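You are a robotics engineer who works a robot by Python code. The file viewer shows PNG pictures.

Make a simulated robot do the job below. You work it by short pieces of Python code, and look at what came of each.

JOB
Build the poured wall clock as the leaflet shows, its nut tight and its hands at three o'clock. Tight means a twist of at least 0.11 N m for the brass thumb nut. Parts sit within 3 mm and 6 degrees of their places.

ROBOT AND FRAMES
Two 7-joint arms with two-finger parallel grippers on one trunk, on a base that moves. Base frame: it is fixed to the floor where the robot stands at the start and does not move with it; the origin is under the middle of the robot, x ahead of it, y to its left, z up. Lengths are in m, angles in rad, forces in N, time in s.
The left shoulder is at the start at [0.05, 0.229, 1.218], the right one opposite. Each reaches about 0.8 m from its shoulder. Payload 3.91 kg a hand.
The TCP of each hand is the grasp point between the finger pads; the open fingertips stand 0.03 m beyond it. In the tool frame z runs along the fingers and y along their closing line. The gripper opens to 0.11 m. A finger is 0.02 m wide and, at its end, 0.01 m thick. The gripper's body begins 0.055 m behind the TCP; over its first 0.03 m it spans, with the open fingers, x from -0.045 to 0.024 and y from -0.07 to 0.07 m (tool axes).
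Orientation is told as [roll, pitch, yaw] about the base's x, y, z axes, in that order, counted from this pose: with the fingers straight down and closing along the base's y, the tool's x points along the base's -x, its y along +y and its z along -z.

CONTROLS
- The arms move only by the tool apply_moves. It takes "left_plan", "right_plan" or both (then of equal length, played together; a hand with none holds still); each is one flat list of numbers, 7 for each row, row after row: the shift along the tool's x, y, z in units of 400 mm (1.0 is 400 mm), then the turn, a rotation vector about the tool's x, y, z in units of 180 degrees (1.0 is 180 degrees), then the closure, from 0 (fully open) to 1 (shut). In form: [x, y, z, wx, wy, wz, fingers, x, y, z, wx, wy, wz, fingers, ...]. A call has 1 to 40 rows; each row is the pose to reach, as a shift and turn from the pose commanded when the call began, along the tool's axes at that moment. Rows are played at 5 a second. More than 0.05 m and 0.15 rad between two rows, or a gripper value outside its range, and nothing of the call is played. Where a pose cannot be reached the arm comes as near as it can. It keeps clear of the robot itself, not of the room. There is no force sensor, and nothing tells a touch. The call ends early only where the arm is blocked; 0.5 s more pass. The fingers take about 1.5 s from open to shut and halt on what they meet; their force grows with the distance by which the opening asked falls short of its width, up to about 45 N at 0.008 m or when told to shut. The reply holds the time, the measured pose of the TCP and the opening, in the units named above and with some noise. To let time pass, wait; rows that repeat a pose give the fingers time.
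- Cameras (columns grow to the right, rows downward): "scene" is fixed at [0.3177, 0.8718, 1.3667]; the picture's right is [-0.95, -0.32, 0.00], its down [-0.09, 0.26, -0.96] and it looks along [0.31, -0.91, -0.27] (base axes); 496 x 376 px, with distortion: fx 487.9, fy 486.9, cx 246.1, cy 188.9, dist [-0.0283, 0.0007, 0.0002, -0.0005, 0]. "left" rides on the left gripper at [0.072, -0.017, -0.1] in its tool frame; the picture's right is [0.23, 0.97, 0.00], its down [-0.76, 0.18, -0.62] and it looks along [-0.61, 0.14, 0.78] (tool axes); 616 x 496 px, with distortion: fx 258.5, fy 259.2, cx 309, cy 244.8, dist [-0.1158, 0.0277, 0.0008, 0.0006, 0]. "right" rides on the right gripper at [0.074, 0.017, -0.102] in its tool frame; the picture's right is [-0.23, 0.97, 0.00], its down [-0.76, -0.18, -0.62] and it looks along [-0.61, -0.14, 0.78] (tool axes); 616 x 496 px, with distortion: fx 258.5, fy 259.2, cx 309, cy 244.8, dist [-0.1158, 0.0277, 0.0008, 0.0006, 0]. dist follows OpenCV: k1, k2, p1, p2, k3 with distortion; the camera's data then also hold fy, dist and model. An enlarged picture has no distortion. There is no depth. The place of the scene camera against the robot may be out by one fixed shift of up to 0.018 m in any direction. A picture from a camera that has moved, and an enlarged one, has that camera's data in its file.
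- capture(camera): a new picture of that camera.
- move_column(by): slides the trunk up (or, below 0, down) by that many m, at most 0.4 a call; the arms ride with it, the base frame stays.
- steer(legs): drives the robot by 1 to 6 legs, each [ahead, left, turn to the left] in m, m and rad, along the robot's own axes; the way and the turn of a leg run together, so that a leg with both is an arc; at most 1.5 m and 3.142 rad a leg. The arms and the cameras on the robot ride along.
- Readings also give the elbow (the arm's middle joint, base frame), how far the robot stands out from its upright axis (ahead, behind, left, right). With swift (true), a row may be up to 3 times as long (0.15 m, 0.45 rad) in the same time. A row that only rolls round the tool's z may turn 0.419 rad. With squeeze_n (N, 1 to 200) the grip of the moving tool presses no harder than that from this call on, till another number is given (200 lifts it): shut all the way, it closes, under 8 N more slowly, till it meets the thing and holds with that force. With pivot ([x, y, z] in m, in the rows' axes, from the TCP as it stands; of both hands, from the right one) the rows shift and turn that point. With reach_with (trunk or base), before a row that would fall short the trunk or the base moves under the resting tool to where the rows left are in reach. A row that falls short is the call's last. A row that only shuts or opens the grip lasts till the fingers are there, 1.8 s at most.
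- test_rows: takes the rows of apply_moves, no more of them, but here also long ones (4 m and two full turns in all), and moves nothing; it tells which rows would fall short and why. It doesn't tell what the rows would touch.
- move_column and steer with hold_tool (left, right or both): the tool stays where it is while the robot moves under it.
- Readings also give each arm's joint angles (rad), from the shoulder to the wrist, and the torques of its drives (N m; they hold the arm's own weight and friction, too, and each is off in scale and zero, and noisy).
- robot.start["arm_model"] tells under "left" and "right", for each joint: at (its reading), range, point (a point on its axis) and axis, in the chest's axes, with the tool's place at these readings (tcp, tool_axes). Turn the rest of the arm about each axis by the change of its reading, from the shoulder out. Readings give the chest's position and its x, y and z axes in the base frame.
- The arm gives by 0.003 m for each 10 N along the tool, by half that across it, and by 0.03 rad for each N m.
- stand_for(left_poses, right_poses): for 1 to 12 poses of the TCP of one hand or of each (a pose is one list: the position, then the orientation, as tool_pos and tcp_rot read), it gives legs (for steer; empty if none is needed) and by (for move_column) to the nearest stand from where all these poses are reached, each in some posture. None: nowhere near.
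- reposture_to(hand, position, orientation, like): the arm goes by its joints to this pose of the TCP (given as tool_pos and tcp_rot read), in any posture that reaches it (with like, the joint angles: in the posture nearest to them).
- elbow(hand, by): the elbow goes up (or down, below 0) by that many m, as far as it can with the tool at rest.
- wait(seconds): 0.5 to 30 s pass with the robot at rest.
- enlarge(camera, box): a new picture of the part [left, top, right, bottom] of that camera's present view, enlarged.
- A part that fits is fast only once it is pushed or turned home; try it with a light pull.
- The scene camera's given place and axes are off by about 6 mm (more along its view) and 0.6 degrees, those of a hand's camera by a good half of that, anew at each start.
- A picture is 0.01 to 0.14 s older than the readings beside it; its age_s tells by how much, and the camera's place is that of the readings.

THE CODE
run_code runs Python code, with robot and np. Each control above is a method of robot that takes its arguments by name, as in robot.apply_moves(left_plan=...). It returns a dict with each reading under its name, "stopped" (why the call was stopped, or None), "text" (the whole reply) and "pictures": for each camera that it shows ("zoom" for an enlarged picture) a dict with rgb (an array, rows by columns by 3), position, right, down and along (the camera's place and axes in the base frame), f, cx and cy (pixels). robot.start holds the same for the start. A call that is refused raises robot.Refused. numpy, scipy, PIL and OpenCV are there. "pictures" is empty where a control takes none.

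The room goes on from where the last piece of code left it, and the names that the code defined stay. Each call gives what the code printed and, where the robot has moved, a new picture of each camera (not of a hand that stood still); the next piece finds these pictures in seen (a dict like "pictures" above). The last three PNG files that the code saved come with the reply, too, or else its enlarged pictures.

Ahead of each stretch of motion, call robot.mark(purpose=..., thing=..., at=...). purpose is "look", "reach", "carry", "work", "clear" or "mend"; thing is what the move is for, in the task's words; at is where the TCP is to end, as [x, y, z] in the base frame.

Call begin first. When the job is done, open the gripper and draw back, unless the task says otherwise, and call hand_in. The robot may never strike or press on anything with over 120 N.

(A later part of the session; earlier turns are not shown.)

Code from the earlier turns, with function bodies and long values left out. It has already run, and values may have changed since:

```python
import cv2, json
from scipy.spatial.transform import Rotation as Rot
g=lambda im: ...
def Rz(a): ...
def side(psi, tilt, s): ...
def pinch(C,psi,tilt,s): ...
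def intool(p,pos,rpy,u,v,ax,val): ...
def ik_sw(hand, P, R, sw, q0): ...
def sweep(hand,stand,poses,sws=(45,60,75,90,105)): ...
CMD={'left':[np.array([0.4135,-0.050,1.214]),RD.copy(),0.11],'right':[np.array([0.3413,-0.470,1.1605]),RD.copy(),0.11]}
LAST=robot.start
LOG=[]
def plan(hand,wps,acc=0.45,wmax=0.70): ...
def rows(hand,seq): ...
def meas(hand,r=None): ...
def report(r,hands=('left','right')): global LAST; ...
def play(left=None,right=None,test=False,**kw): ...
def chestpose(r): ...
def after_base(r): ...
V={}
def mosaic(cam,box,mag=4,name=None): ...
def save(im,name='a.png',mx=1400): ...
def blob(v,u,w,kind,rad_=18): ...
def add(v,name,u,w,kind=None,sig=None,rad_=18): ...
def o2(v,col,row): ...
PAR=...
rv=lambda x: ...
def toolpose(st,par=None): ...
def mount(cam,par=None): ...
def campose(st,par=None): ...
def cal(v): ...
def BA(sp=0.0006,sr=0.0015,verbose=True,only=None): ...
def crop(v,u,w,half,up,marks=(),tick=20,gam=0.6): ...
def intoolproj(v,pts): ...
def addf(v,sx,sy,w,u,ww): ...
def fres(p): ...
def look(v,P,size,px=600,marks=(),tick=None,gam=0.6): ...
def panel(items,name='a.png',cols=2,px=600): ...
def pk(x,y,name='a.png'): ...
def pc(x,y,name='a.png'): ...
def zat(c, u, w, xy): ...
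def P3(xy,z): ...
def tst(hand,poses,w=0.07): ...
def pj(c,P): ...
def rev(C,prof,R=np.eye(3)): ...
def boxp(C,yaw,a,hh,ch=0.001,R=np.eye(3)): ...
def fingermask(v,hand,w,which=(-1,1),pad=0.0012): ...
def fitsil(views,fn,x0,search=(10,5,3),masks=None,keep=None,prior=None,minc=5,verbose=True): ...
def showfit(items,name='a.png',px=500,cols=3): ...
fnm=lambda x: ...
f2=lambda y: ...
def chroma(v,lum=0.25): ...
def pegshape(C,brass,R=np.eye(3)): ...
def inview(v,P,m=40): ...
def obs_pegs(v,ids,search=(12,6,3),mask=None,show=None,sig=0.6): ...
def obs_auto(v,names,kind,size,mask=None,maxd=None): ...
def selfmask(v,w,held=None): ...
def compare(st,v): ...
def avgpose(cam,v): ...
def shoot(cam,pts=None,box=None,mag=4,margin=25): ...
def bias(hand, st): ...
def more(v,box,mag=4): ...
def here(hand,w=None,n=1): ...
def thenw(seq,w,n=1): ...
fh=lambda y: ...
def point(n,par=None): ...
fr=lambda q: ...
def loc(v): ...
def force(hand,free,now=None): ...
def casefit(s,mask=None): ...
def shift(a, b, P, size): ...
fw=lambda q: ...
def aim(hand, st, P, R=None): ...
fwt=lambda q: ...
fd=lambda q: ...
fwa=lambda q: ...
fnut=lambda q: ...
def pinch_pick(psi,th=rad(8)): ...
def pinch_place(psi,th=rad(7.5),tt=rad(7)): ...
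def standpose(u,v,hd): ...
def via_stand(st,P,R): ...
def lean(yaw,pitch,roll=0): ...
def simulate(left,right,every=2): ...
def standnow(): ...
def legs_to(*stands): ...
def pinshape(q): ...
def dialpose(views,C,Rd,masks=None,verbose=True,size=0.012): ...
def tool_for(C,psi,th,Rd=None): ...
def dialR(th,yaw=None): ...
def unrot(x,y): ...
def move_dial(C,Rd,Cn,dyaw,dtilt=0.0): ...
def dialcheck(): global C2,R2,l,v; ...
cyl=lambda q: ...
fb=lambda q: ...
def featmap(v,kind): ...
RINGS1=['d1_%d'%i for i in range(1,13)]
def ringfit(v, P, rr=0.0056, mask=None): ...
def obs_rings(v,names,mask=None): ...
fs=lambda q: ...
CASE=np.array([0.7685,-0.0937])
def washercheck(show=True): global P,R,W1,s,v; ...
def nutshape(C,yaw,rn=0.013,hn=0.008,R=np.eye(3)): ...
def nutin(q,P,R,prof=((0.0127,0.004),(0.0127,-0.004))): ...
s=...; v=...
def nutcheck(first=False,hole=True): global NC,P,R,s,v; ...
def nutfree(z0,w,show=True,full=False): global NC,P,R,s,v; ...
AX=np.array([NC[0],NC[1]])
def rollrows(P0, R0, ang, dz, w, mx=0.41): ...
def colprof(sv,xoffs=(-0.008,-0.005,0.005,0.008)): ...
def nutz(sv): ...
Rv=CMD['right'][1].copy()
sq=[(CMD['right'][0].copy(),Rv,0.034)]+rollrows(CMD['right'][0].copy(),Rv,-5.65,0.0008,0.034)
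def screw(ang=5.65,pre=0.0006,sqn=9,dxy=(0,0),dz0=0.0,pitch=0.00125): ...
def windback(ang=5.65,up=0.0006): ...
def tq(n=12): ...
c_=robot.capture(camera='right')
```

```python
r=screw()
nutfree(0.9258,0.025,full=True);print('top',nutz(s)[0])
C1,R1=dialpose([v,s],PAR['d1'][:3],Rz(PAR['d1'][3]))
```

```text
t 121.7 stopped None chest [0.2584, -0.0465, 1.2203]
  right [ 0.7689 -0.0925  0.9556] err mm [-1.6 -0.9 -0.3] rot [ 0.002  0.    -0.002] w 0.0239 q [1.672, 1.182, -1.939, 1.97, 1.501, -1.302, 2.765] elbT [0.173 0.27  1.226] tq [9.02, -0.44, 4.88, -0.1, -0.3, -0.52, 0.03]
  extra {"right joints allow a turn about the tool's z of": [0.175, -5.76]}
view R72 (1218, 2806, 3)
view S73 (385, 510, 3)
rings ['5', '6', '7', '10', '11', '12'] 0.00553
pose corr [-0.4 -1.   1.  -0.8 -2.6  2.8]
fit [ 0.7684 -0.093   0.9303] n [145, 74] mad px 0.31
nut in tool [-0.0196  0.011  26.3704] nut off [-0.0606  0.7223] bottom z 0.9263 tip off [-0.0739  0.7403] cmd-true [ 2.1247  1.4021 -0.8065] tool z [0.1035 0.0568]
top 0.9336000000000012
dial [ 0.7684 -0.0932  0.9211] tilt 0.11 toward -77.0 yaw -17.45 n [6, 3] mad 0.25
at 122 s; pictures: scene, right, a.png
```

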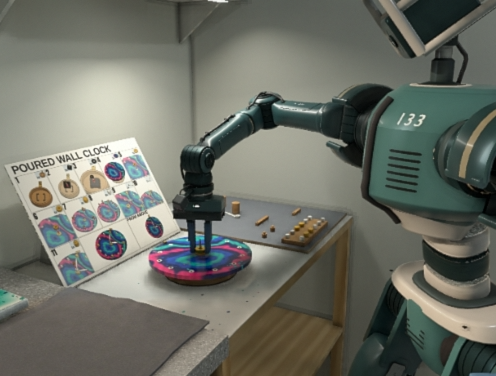

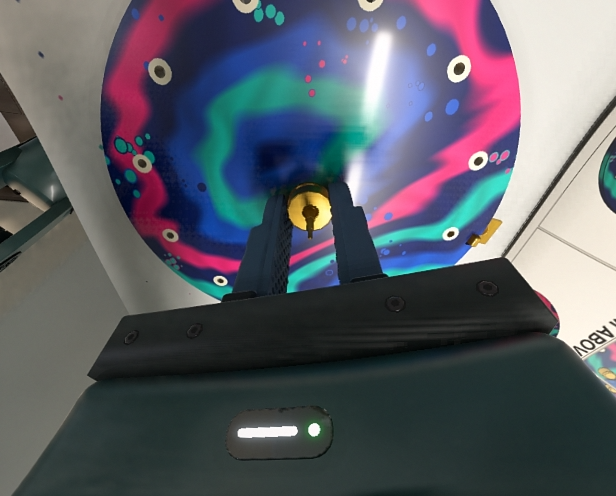

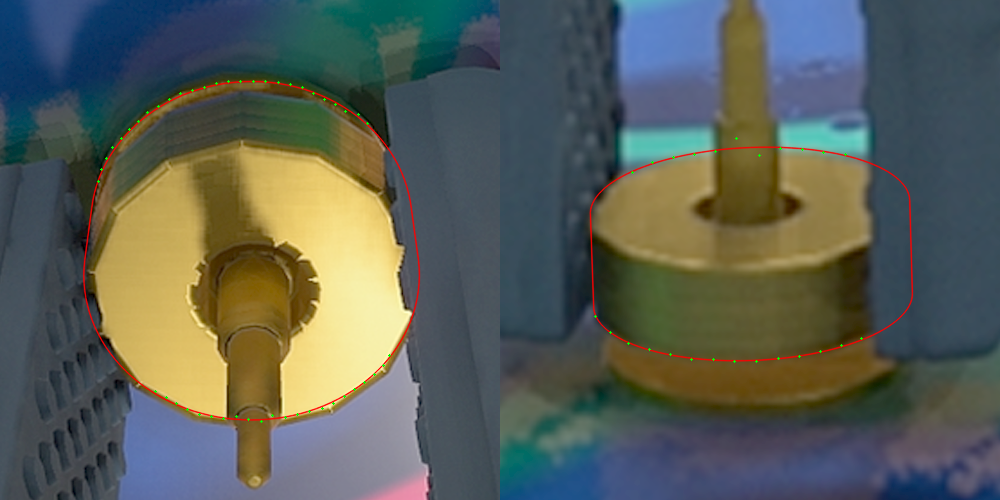

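```python
for k in range(2):
    windback();r=screw()
    s=shoot('scene',box=[160,208,242,270],mag=6);zt,im=nutz(s);print('top',zt)
    if r['stopped'] or abs(r['right_joint torques'][6])>0.15: break
v=shoot('right',box=[0,0,616,260],mag=4);m=selfmask(v,0.025);obs_rings(v,RINGS1,m);loc(v);P,R=toolpose(v['stop']);print('true',P,'cmd-true',1000*(CMD['right'][0]-P))
C1,R1=dialpose([v,s],PAR['d1'][:3],Rz(PAR['d1'][3]))
save(g(im),'a.png')
```

```text
t 125.7 stopped None chest [0.2573, -0.0467, 1.2148]
  right [ 0.7682 -0.0933  0.9565] err mm [-2.3 -1.7  0. ] rot [0.002 0.002 0.001] w 0.0324 q [1.77, 1.175, -2.039, 1.972, 1.531, -1.278, -2.892] elbT [0.174 0.27  1.235] tq [9.29, -1.91, 6.2, 0.01, -0.14, 0.11, 0.06]
  extra {"right joints allow a turn about the tool's z of": [5.76, 0.0]}
t 130.0 stopped None chest [0.2582, -0.048, 1.2179]
  right [ 0.7692 -0.0937  0.9556] err mm [-1.3 -2.1  0.8] rot [-0.007  0.004 -0.003] w 0.0236 q [1.662, 1.182, -1.92, 1.969, 1.499, -1.321, 2.765] elbT [0.172 0.272 1.223] tq [8.38, -1.85, 5.64, 0.84, 0.17, 0.32, 0.03]
  extra {"right joints allow a turn about the tool's z of": [0.175, -5.76]}
view S74 (385, 510, 3)
top 0.9329000000000013
t 133.8 stopped None chest [0.2581, -0.0469, 1.2211]
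  right [ 0.7696 -0.0937  0.9559] err mm [-0.9 -2.1  0.5] rot [ 0.001 -0.     0.005] w 0.0327 q [1.712, 1.178, -1.986, 1.97, 1.508, -1.288, -2.894] elbT [0.17  0.27  1.231] tq [9.41, -1.43, 6.2, 0.64, -0.13, 0.11, 0.03]
  extra {"right joints allow a turn about the tool's z of": [5.76, 0.0]}
t 138.1 stopped None chest [0.2594, -0.0482, 1.2182]
  right [ 0.7687 -0.0939  0.9539] err mm [-1.8 -2.3  0.3] rot [-0.001  0.003 -0.002] w 0.0236 q [1.684, 1.183, -1.951, 1.969, 1.504, -1.302, 2.763] elbT [0.172 0.271 1.227] tq [9.23, -0.51, 6.54, 0.39, -0.12, 0.04, 0.01]
  extra {"right joints allow a turn about the tool's z of": [0.175, -5.76]}
view S75 (385, 510, 3)
top 0.9321500000000014
view R76 (1218, 2806, 3)
rings ['5', '6', '7', '10', '11', '12'] 0.00556
pose corr [-0.2  0.1  0.1 -0.2 -2.4  4.6]
true [ 0.7686 -0.0937  0.9542] cmd-true [ 1.9223  2.1303 -0.5605]
dial [ 0.7684 -0.0932  0.9211] tilt 0.06 toward -112.0 yaw -17.44 n [6, 3] mad 0.14
at 138 s; pictures: scene, a.png
```

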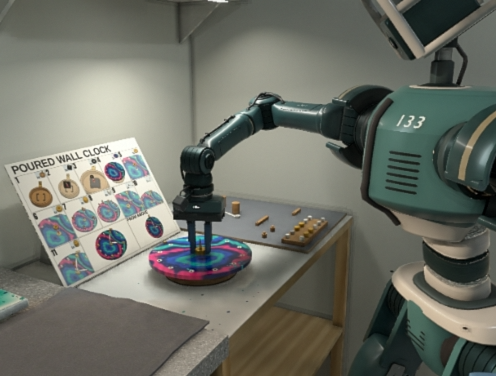

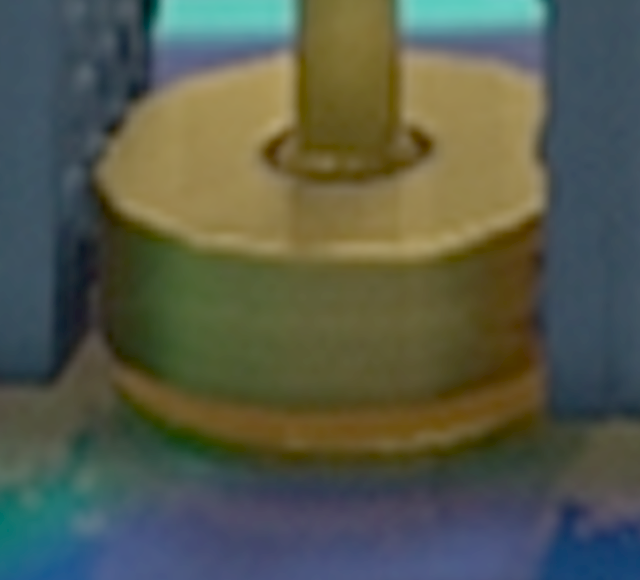

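```python
windback(up=0.0014);r=screw(pitch=0.001)
s=shoot('scene',box=[160,208,242,270],mag=6);zt,im=nutz(s);print('top',zt)
v=shoot('right',box=[0,0,616,260],mag=4);m=selfmask(v,0.025);obs_rings(v,RINGS1,m);loc(v);P,R=toolpose(v['stop']);print('true',P,'cmd-true',1000*(CMD['right'][0]-P))
C1,R1=dialpose([v,s],PAR['d1'][:3],Rz(PAR['d1'][3]))
save(g(im),'a.png')
```

```text
t 142.0 stopped None chest [0.2586, -0.0472, 1.2193]
  right [ 0.7691 -0.0937  0.9558] err mm [-1.4 -2.1  0.8] rot [ 0.003  0.003 -0.   ] w 0.0325 q [1.733, 1.176, -2.011, 1.969, 1.518, -1.278, -2.894] elbT [0.172 0.271 1.23 ] tq [9.42, -1.81, 6.29, 0.55, -0.18, -0.06, -0.02]
  extra {"right joints allow a turn about the tool's z of": [5.76, 0.0]}
t 146.3 stopped None chest [0.2584, -0.047, 1.2188]
  right [ 0.7694 -0.0923  0.9546] err mm [-1.1 -0.7  1.1] rot [-0.007  0.004 -0.002] w 0.0238 q [1.665, 1.18, -1.93, 1.963, 1.501, -1.312, 2.763] elbT [0.173 0.271 1.226] tq [9.88, -0.98, 6.87, -0.47, -0.58, 0.14, 0.1]
  extra {"right joints allow a turn about the tool's z of": [0.175, -5.76]}
view S77 (385, 510, 3)
top 0.9313500000000015
view R78 (1218, 2806, 3)
rings ['5', '6', '7', '10', '11', '12'] 0.00556
pose corr [-0.7 -0.4  0.1 -0.2 -2.7  6.1]
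true [ 0.7686 -0.0934  0.9542] cmd-true [ 1.9092  1.7999 -0.7135]
dial [ 0.7684 -0.0932  0.9211] tilt 0.05 toward -115.0 yaw -17.45 n [6, 3] mad 0.18
at 146 s; pictures: scene, a.png
```

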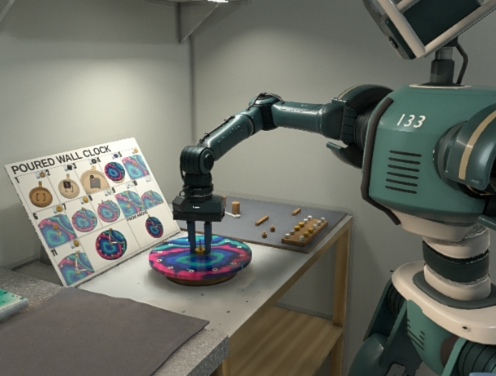

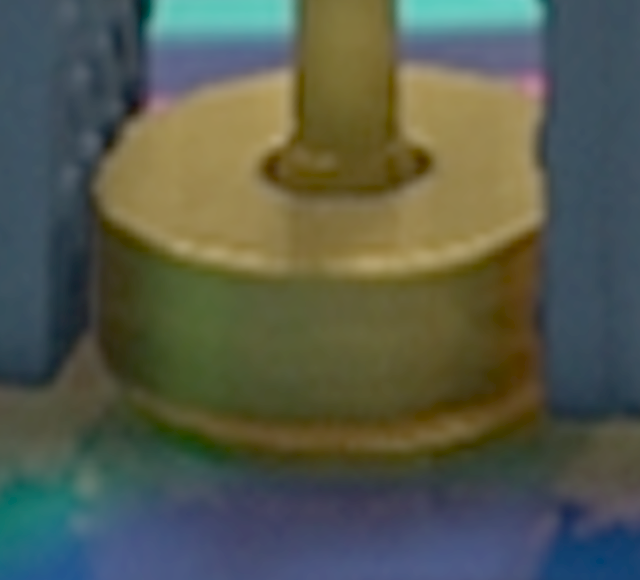

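```python
r_=robot.test_rows(right_plan=[0,0,0,0,0,0,1.0]);print(r_.keys())
T7=[robot.wait(seconds=0.5)['right_joint torques'][6] for i in range(3)];print(T7)
print('history J7',[l_['right_joint torques'][6] for l_ in LOG if 'right_joint torques' in l_])
vz=more(v,[280,170,340,235],6)
save(np.hstack([cv2.resize(g(vz['rgb']),(700,760)),cv2.resize(g(im),(838,760))]),'a.png',1600)
```

```text
dict_keys(['stopped', 'text', 'every row is in reach', 'pictures'])
[0.03, 0.02, 0.01]
history J7 [0.0, -0.01, 0.03, 0.06, -0.04, -0.05, 0.04, -0.08, 0.01, -0.07, -0.03, 0.01, -0.01, 0.02, 0.01, 0.01, -0.03, 0.02, 0.03, 0.0, 0.04, -0.01, 0.02, -0.01, -0.01, -0.01, 0.01, -0.02, 0.0, 0.02, -0.03, -0.01, -0.04, -0.01, -0.05, -0.01, 0.0, -0.03, 0.04, 0.05, 0.03, 0.04, 0.04, 0.05, -0.03, 0.02, 0.06, 0.05, 0.03, 0.06, 0.03, 0.03, 0.01, -0.02, 0.1]
at 148 s; pictures: scene, a.png
```

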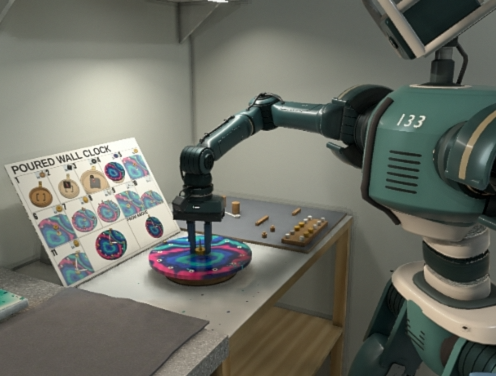

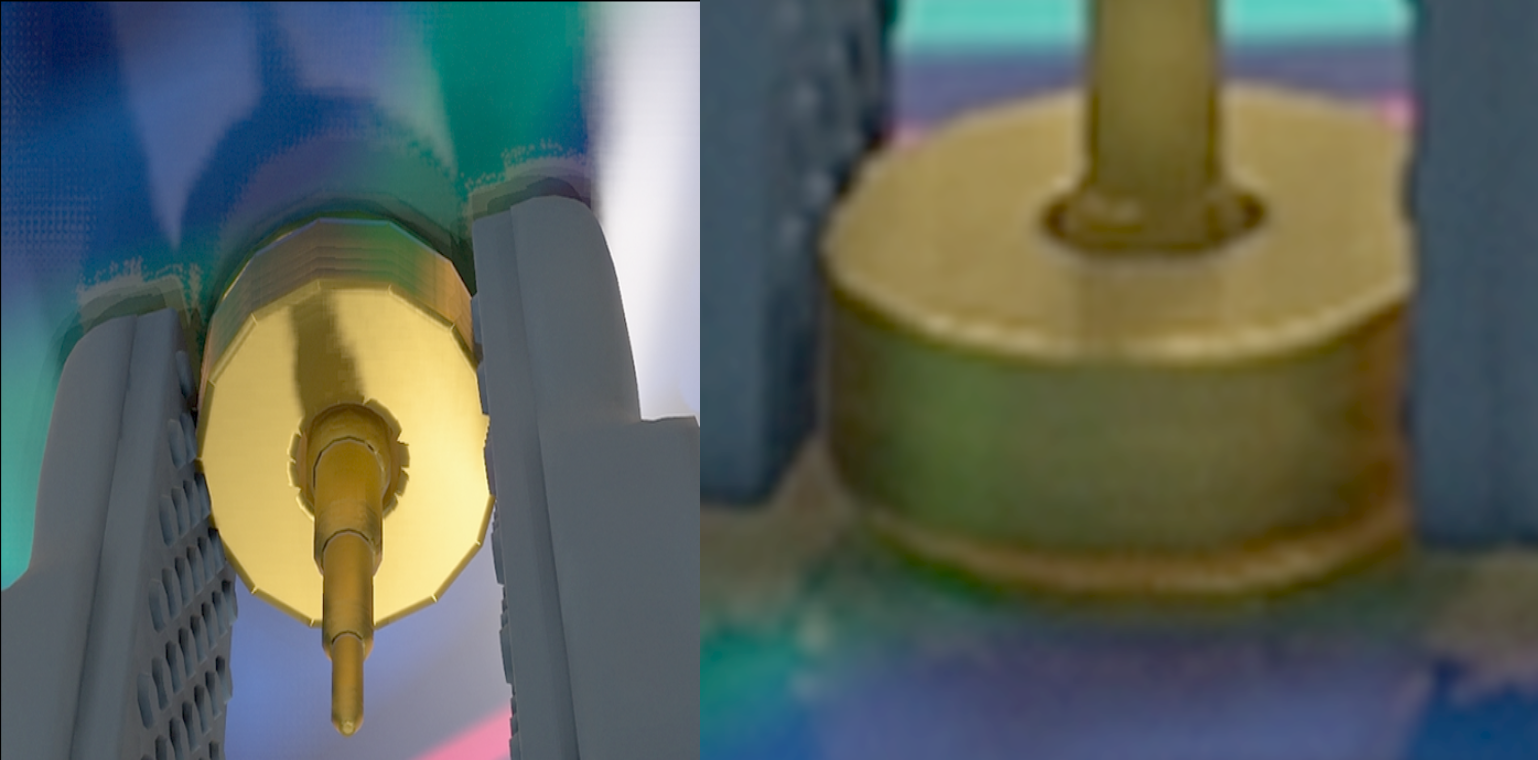

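```python
windback(up=0.001);r=screw(ang=3.8,pitch=0.001,pre=0.0008)
def tcheck():
    global s,v,P,R,im
    s=shoot('scene',box=[160,208,242,270],mag=6);zt,im=nutz(s);print('top',zt)
    v=shoot('right',box=[0,0,616,260],mag=4);m=selfmask(v,0.025);obs_rings(v,RINGS1,m);loc(v);P,R=toolpose(v['stop']);print('true',P,'cmd-true',1000*(CMD['right'][0]-P),'yaw lag',np.degrees(Rot.from_matrix(R@CMD['right'][1].T).as_rotvec()))
    C1,R1=dialpose([s],PAR['d1'][:3],Rz(PAR['d1'][3]))
    vz=more(v,[278,172,340,238],6)
    save(np.hstack([cv2.resize(g(vz['rgb']),(714,760)),cv2.resize(g(im),(838,760))]),'a.png',1600)
tcheck()
```

```text
t 151.7 stopped None chest [0.2598, -0.0472, 1.2173]
  right [ 0.7679 -0.0928  0.9562] err mm [-2.6 -1.2  1.7] rot [-0.004 -0.003  0.002] w 0.0327 q [1.758, 1.173, -2.033, 1.977, 1.518, -1.279, -2.883] elbT [0.17  0.272 1.231] tq [9.51, -1.14, 6.41, 0.34, -0.16, 0.08, -0.02]
  extra {"right joints allow a turn about the tool's z of": [5.76, 0.0]}
t 155.1 stopped None chest [0.2587, -0.0489, 1.2201]
  right [ 0.7684 -0.0927  0.9536] err mm [-2.1 -1.1  0.5] rot [-0.    -0.002 -0.003] w 0.0251 q [1.669, 1.182, -1.946, 1.967, 1.494, -1.295, 0.913] elbT [0.178 0.271 1.224] tq [9.75, -0.86, 6.13, 0.6, -0.1, -0.03, -0.04]
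  extra {"right joints allow a turn about the tool's z of": [2.094, -3.84]}
view S79 (385, 510, 3)
top 0.935500000000001
view R80 (1218, 2806, 3)
rings ['2', '4', '6', '7', '8'] 0.00555
pose corr [-0.3 -0.8  0.3  0.4  1.5 46.8]
true [ 0.7685 -0.094   0.9535] cmd-true [ 1.9565  2.4624 -0.3487] yaw lag [-0.0128  0.0929  2.5655]
dial [ 0.7684 -0.0916  0.9216] tilt 0.02 toward -8.0 yaw -20.17 n [5] mad 0.05
at 155 s; pictures: scene, right, a.png
```

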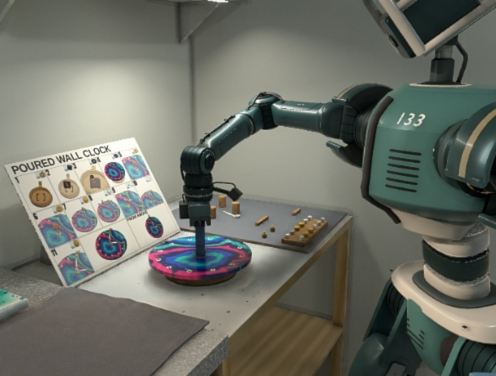

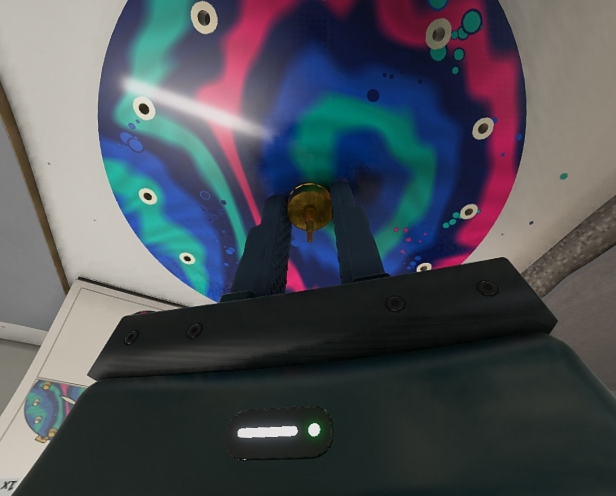

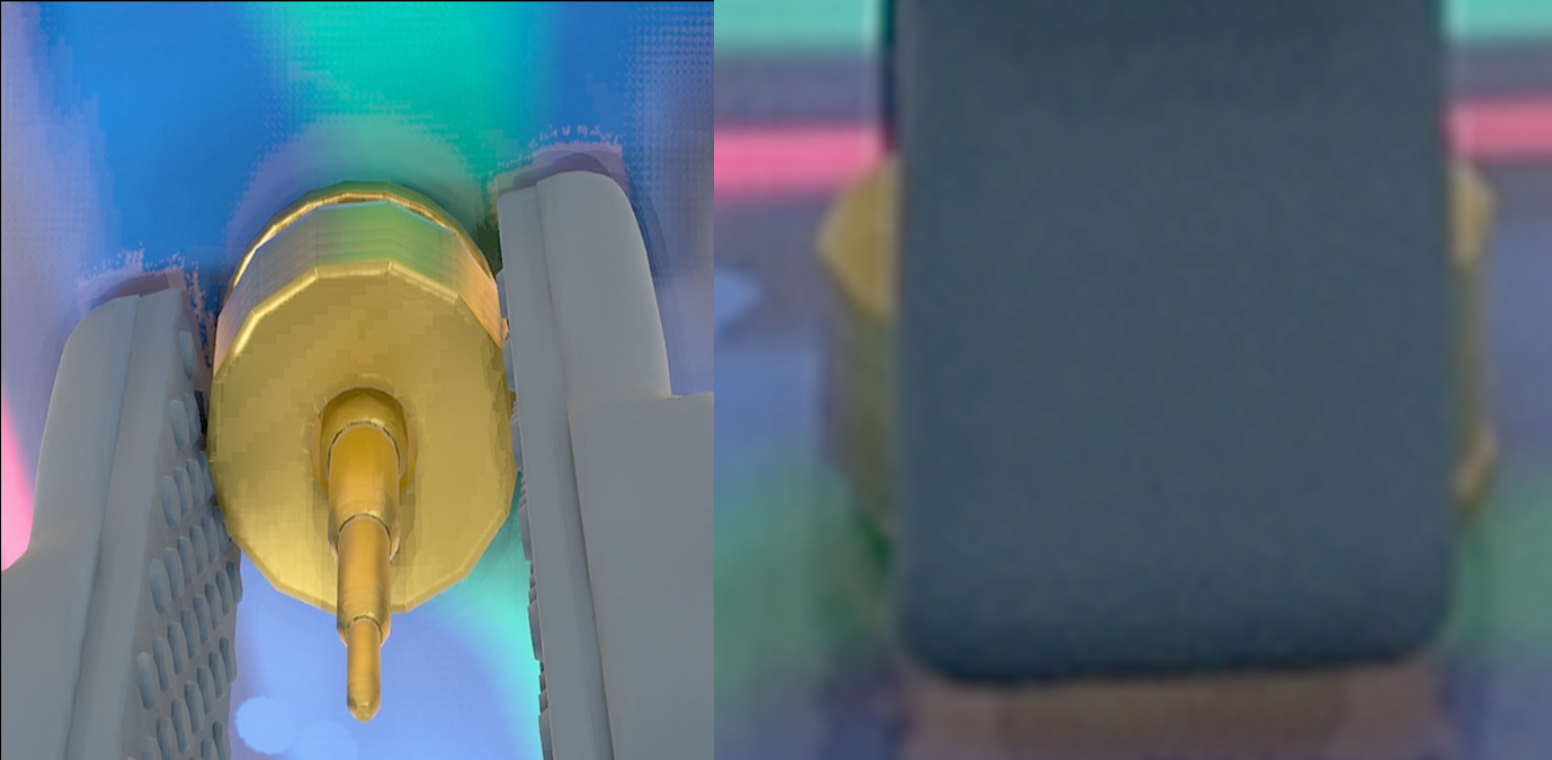

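```python
print([k for k in PAR if not k.startswith('e_')]);print(PAR.get('br'))
print([(n,V[n]['rgb'].shape) for n in V if n[0]=='S'][-32:])
s2=shoot('scene',box=[140,225,260,295],mag=6)
save(g(s2['rgb']),'a.png')
v70=V['R70'];v66=V['R66']
panel([(v70,np.r_[CASE[:2]+0.13*np.array([np.cos(-0.3048),np.sin(-0.3048)]),0.915],0.035),(v66,np.r_[CASE[:2]+0.13*np.array([np.cos(-0.3048),np.sin(-0.3048)]),0.915],0.035)],'b.png')
```

```text
['m_left', 'm_right', 'm_scene', 'zt', 'd0', 'dr', 'rack', 'sp_a', 'sp_b', 'sp_c', 'sp_d', 'sp_e', 'sp_f', 'sp_g', 'sp_h', 'sp_i', 'sp_j', 'sp_k', 'sp_l', 'sp_m', 'sp_n', 'sp_o', 'sp_q', 'sp_s', 'sp_t', 'sp_p', 'pad', 'br', 'd1']
[ 0.7666 -0.0937  0.8981 -0.3041  0.0621]
[('S13', (385, 510, 3)), ('S14', (385, 510, 3)), ('S16', (519, 855, 3)), ('S18', (519, 510, 3)), ('S20', (385, 509, 3)), ('S21', (385, 509, 3)), ('S22', (385, 509, 3)), ('S25', (385, 509, 3)), ('S27', (384, 508, 3)), ('S28', (410, 721, 3)), ('S29', (384, 541, 3)), ('S38', (384, 541, 3)), ('S42', (385, 509, 3)), ('S44', (393, 675, 3)), ('S46', (385, 510, 3)), ('S48', (385, 510, 3)), ('S50', (385, 510, 3)), ('S52', (385, 510, 3)), ('S54', (385, 510, 3)), ('S57', (385, 510, 3)), ('S59', (385, 510, 3)), ('S61', (385, 510, 3)), ('S63', (385, 510, 3)), ('S65', (385, 510, 3)), ('S67', (385, 510, 3)), ('S69', (385, 510, 3)), ('S71', (385, 510, 3)), ('S73', (385, 510, 3)), ('S74', (385, 510, 3)), ('S75', (385, 510, 3)), ('S77', (385, 510, 3)), ('S79', (385, 510, 3))]
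view S81 (429, 735, 3)
at 155 s; pictures: a.png, b.png
```

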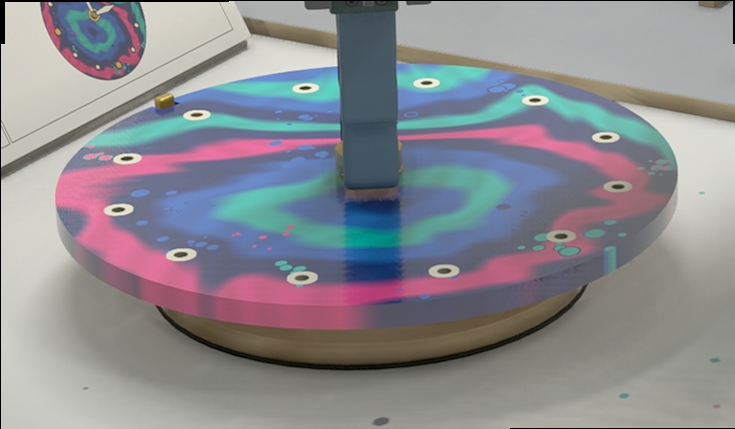

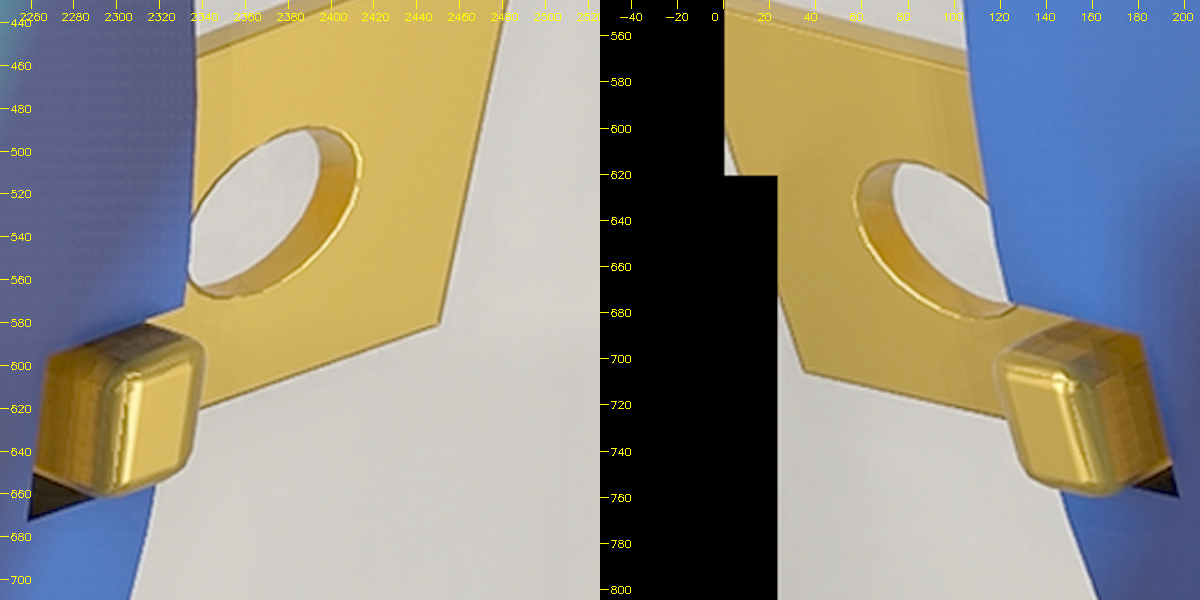

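```python
pin=np.r_[CASE[:2]+0.119*np.array([np.cos(-0.3048),np.sin(-0.3048)]),0.924]
panel([(V['S44'],pin,0.02),(V['S77'],pin,0.02),(V['S79'],pin,0.02),(s2,pin,0.02)],'a.png')
```

```text
at 155 s; pictures: a.png
```

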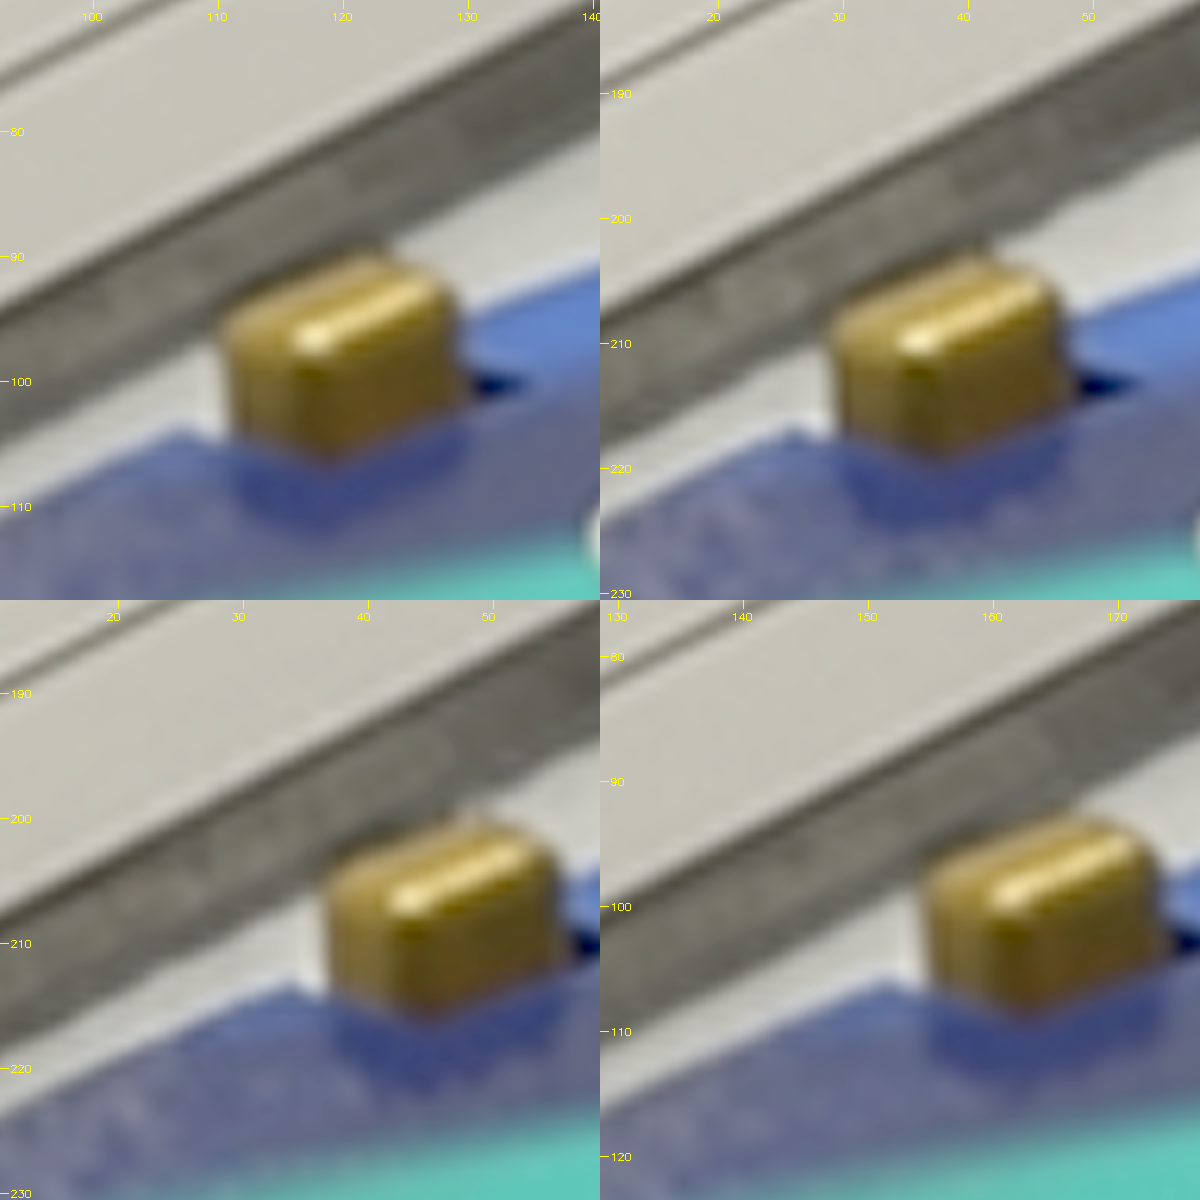

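```python
Pt=CMD['right'][0].copy();Rv=CMD['right'][1].copy()
robot.mark(purpose='work',thing='brass thumb nut',at=[float(x) for x in Pt])
vz0=V[[n for n in V][-2]] if False else None
r=play(right=[(Pt,Rv,0.0),(Pt,Rv@Rz(0.02),0.0),(Pt,Rv@Rz(0.05),0.0),(Pt,Rv@Rz(0.07),0.0)],squeeze_n=20)
T7=[robot.wait(seconds=0.5)['right_joint torques'][6] for i in range(2)];print(T7)
tcheck()
```

```text
t 156.2 stopped None chest [0.2586, -0.0489, 1.2201]
  right [ 0.7683 -0.0927  0.9536] err mm [-2.2 -1.1  0.5] rot [-0.001  0.001  0.001] w 0.0244 q [1.665, 1.182, -1.941, 1.967, 1.492, -1.297, 0.981] elbT [0.171 0.271 1.225] tq [9.59, -0.62, 6.13, 0.63, -0.11, 0.02, 0.05]
  extra {"right joints allow a turn about the tool's z of": [1.92, -3.84]}
[0.0, -0.02]
view S82 (385, 510, 3)
top 0.9370000000000008
view R83 (1218, 2806, 3)
rings ['2', '4', '7', '8'] 0.00555
pose corr [-0.2 -0.4  0.3  1.4 -0.2 45.9]
true [ 0.7684 -0.0941  0.9534] cmd-true [ 2.0879  2.5201 -0.3244] yaw lag [0.0147 0.0198 2.6681]
dial [ 0.7684 -0.0915  0.9216] tilt 0.02 toward -15.0 yaw -20.15 n [4] mad 0.05
at 157 s; pictures: scene, right, a.png
```

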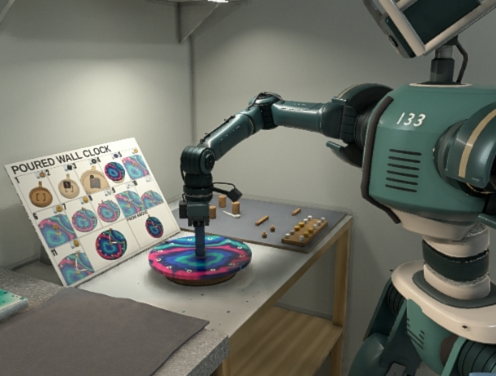

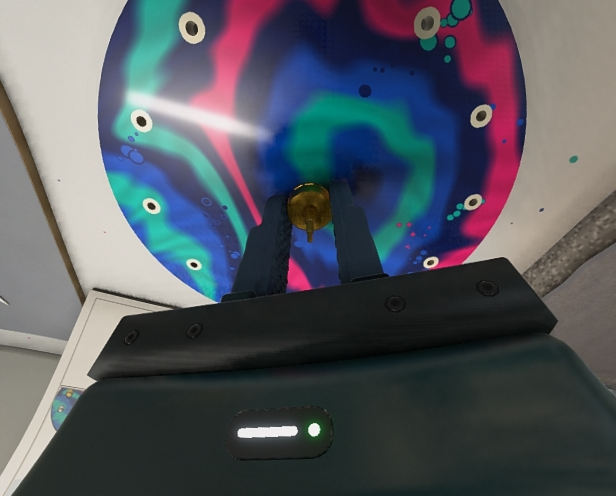

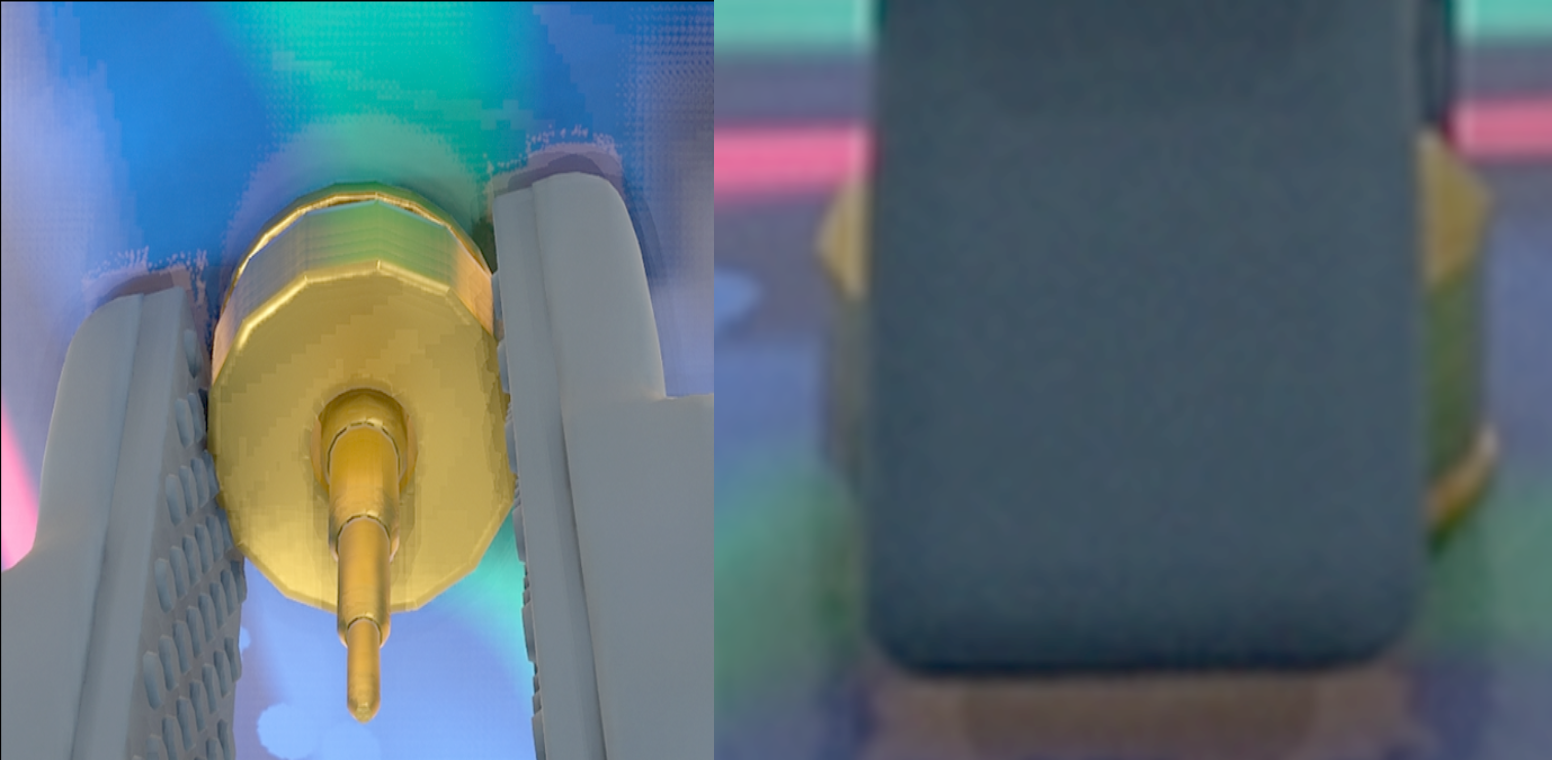

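```python
print([n for n in V][-12:])
def topdown(vv,z,half=0.016,px=640,C=None):
    c=cal(vv);C=AX if C is None else C;a=np.linspace(-half,half,px);X,Y=np.meshgrid(a,-a)
    Q=np.stack([C[0]+X,C[1]+Y,np.full_like(X,z)],-1);uv=pj(c,Q.reshape(-1,3)).reshape(px,px,2).astype(np.float32)
    return cv2.remap(vv['rgb'],uv[...,0],uv[...,1],cv2.INTER_CUBIC)
ims=[g(topdown(V[n],0.9308)) for n in ['R78b','R80b','R83b']]
ims2=[g(V[n]['rgb']) for n in ['R80b','R83b']]
save(np.hstack(ims),'a.png',1920)
save(np.hstack([cv2.resize(i,(960,int(960*i.shape[0]/i.shape[1])),interpolation=cv2.INTER_CUBIC) for i in ims2]),'b.png',1920)
```

```text
['S75', 'R76', 'S77', 'R78', 'R78b', 'S79', 'R80', 'R80b', 'S81', 'S82', 'R83', 'R83b']
at 157 s; pictures: a.png, b.png
```

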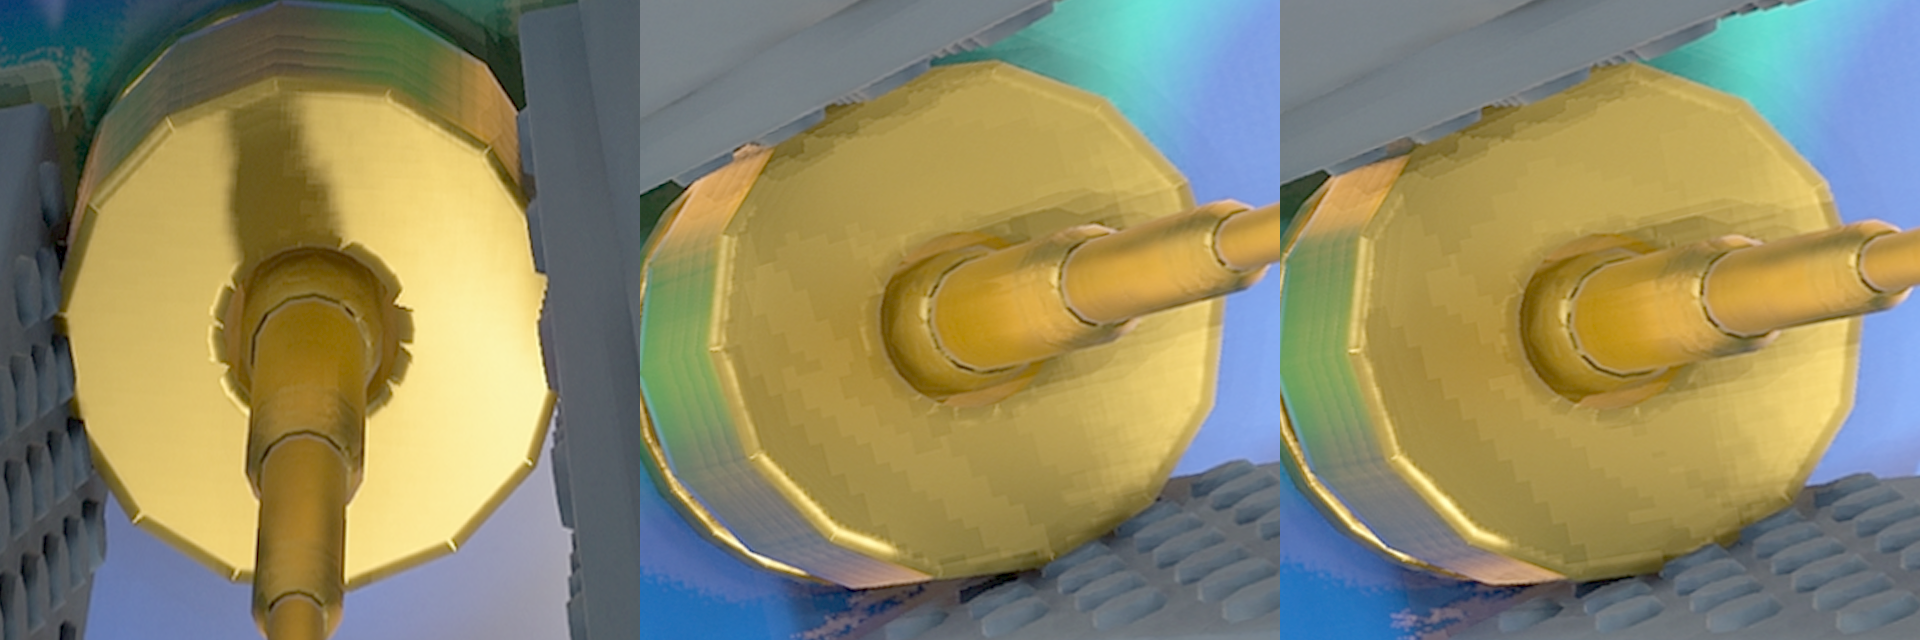

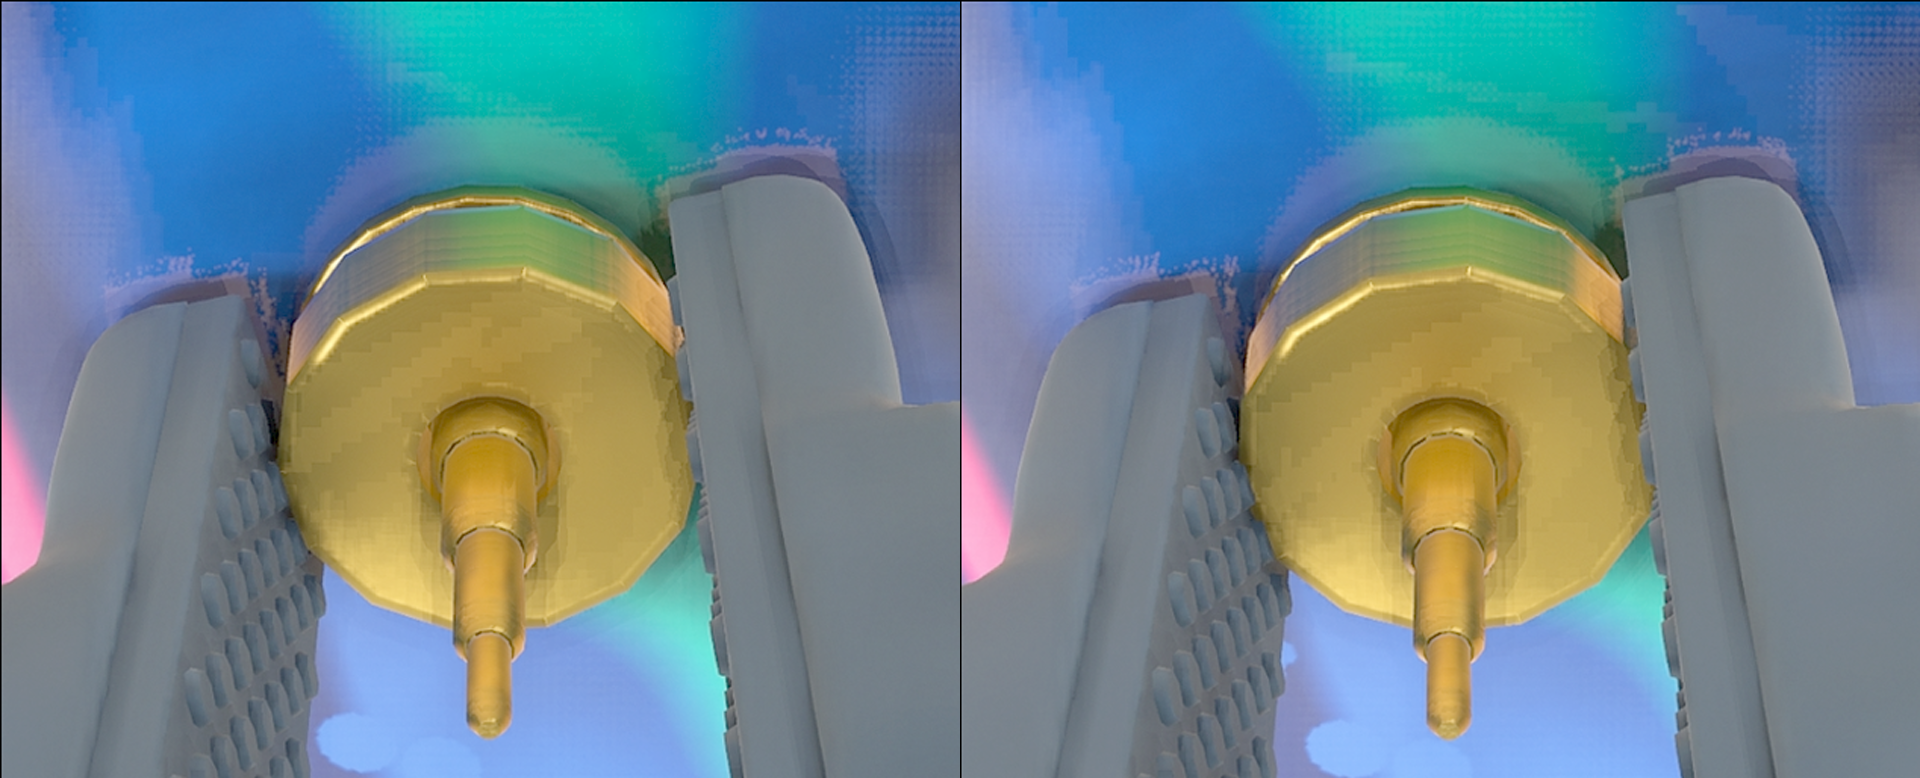

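```python
Pt=CMD['right'][0].copy();Rv=CMD['right'][1].copy()
r=play(right=[(Pt,Rv@Rz(0.03),0.0),(Pt,Rv@Rz(0.07),0.0)])
T7=[robot.wait(seconds=0.5) for i in range(2)];print([(t['right_joint torques'][6],t['right_grip_width']) for t in T7])
tcheck()
save(np.hstack([g(topdown(V[n],0.9308)) for n in ['R83b',[n for n in V][-1]]]),'b.png',1920)
```

```text
t 157.8 stopped None chest [0.2584, -0.0487, 1.2201]
  right [ 0.7686 -0.0929  0.9536] err mm [-1.9 -1.3  0.5] rot [0.    0.002 0.005] w 0.0237 q [1.66, 1.185, -1.936, 1.965, 1.496, -1.297, 1.042] elbT [0.172 0.268 1.226] tq [9.45, -0.3, 6.16, -0.51, -0.44, -0.39, -0.02]
  extra {"right joints allow a turn about the tool's z of": [1.92, -4.014]}
[(-0.03, 0.0238), (-0.06, 0.0237)]
view S84 (385, 510, 3)
top 0.9332000000000013
view R85 (1218, 2806, 3)
rings ['2', '3', '4', '7', '8', '9'] 0.00556
pose corr [-0.1 -0.2  0.1  1.7  0.2 43.5]
true [ 0.7687 -0.0941  0.9535] cmd-true [ 1.8206  2.5273 -0.3407] yaw lag [0.17   0.1714 2.7284]
dial [ 0.7686 -0.092   0.9216] tilt 0.05 toward -64.0 yaw -20.13 n [5] mad 0.07
at 159 s; pictures: scene, right, a.png, b.png
```

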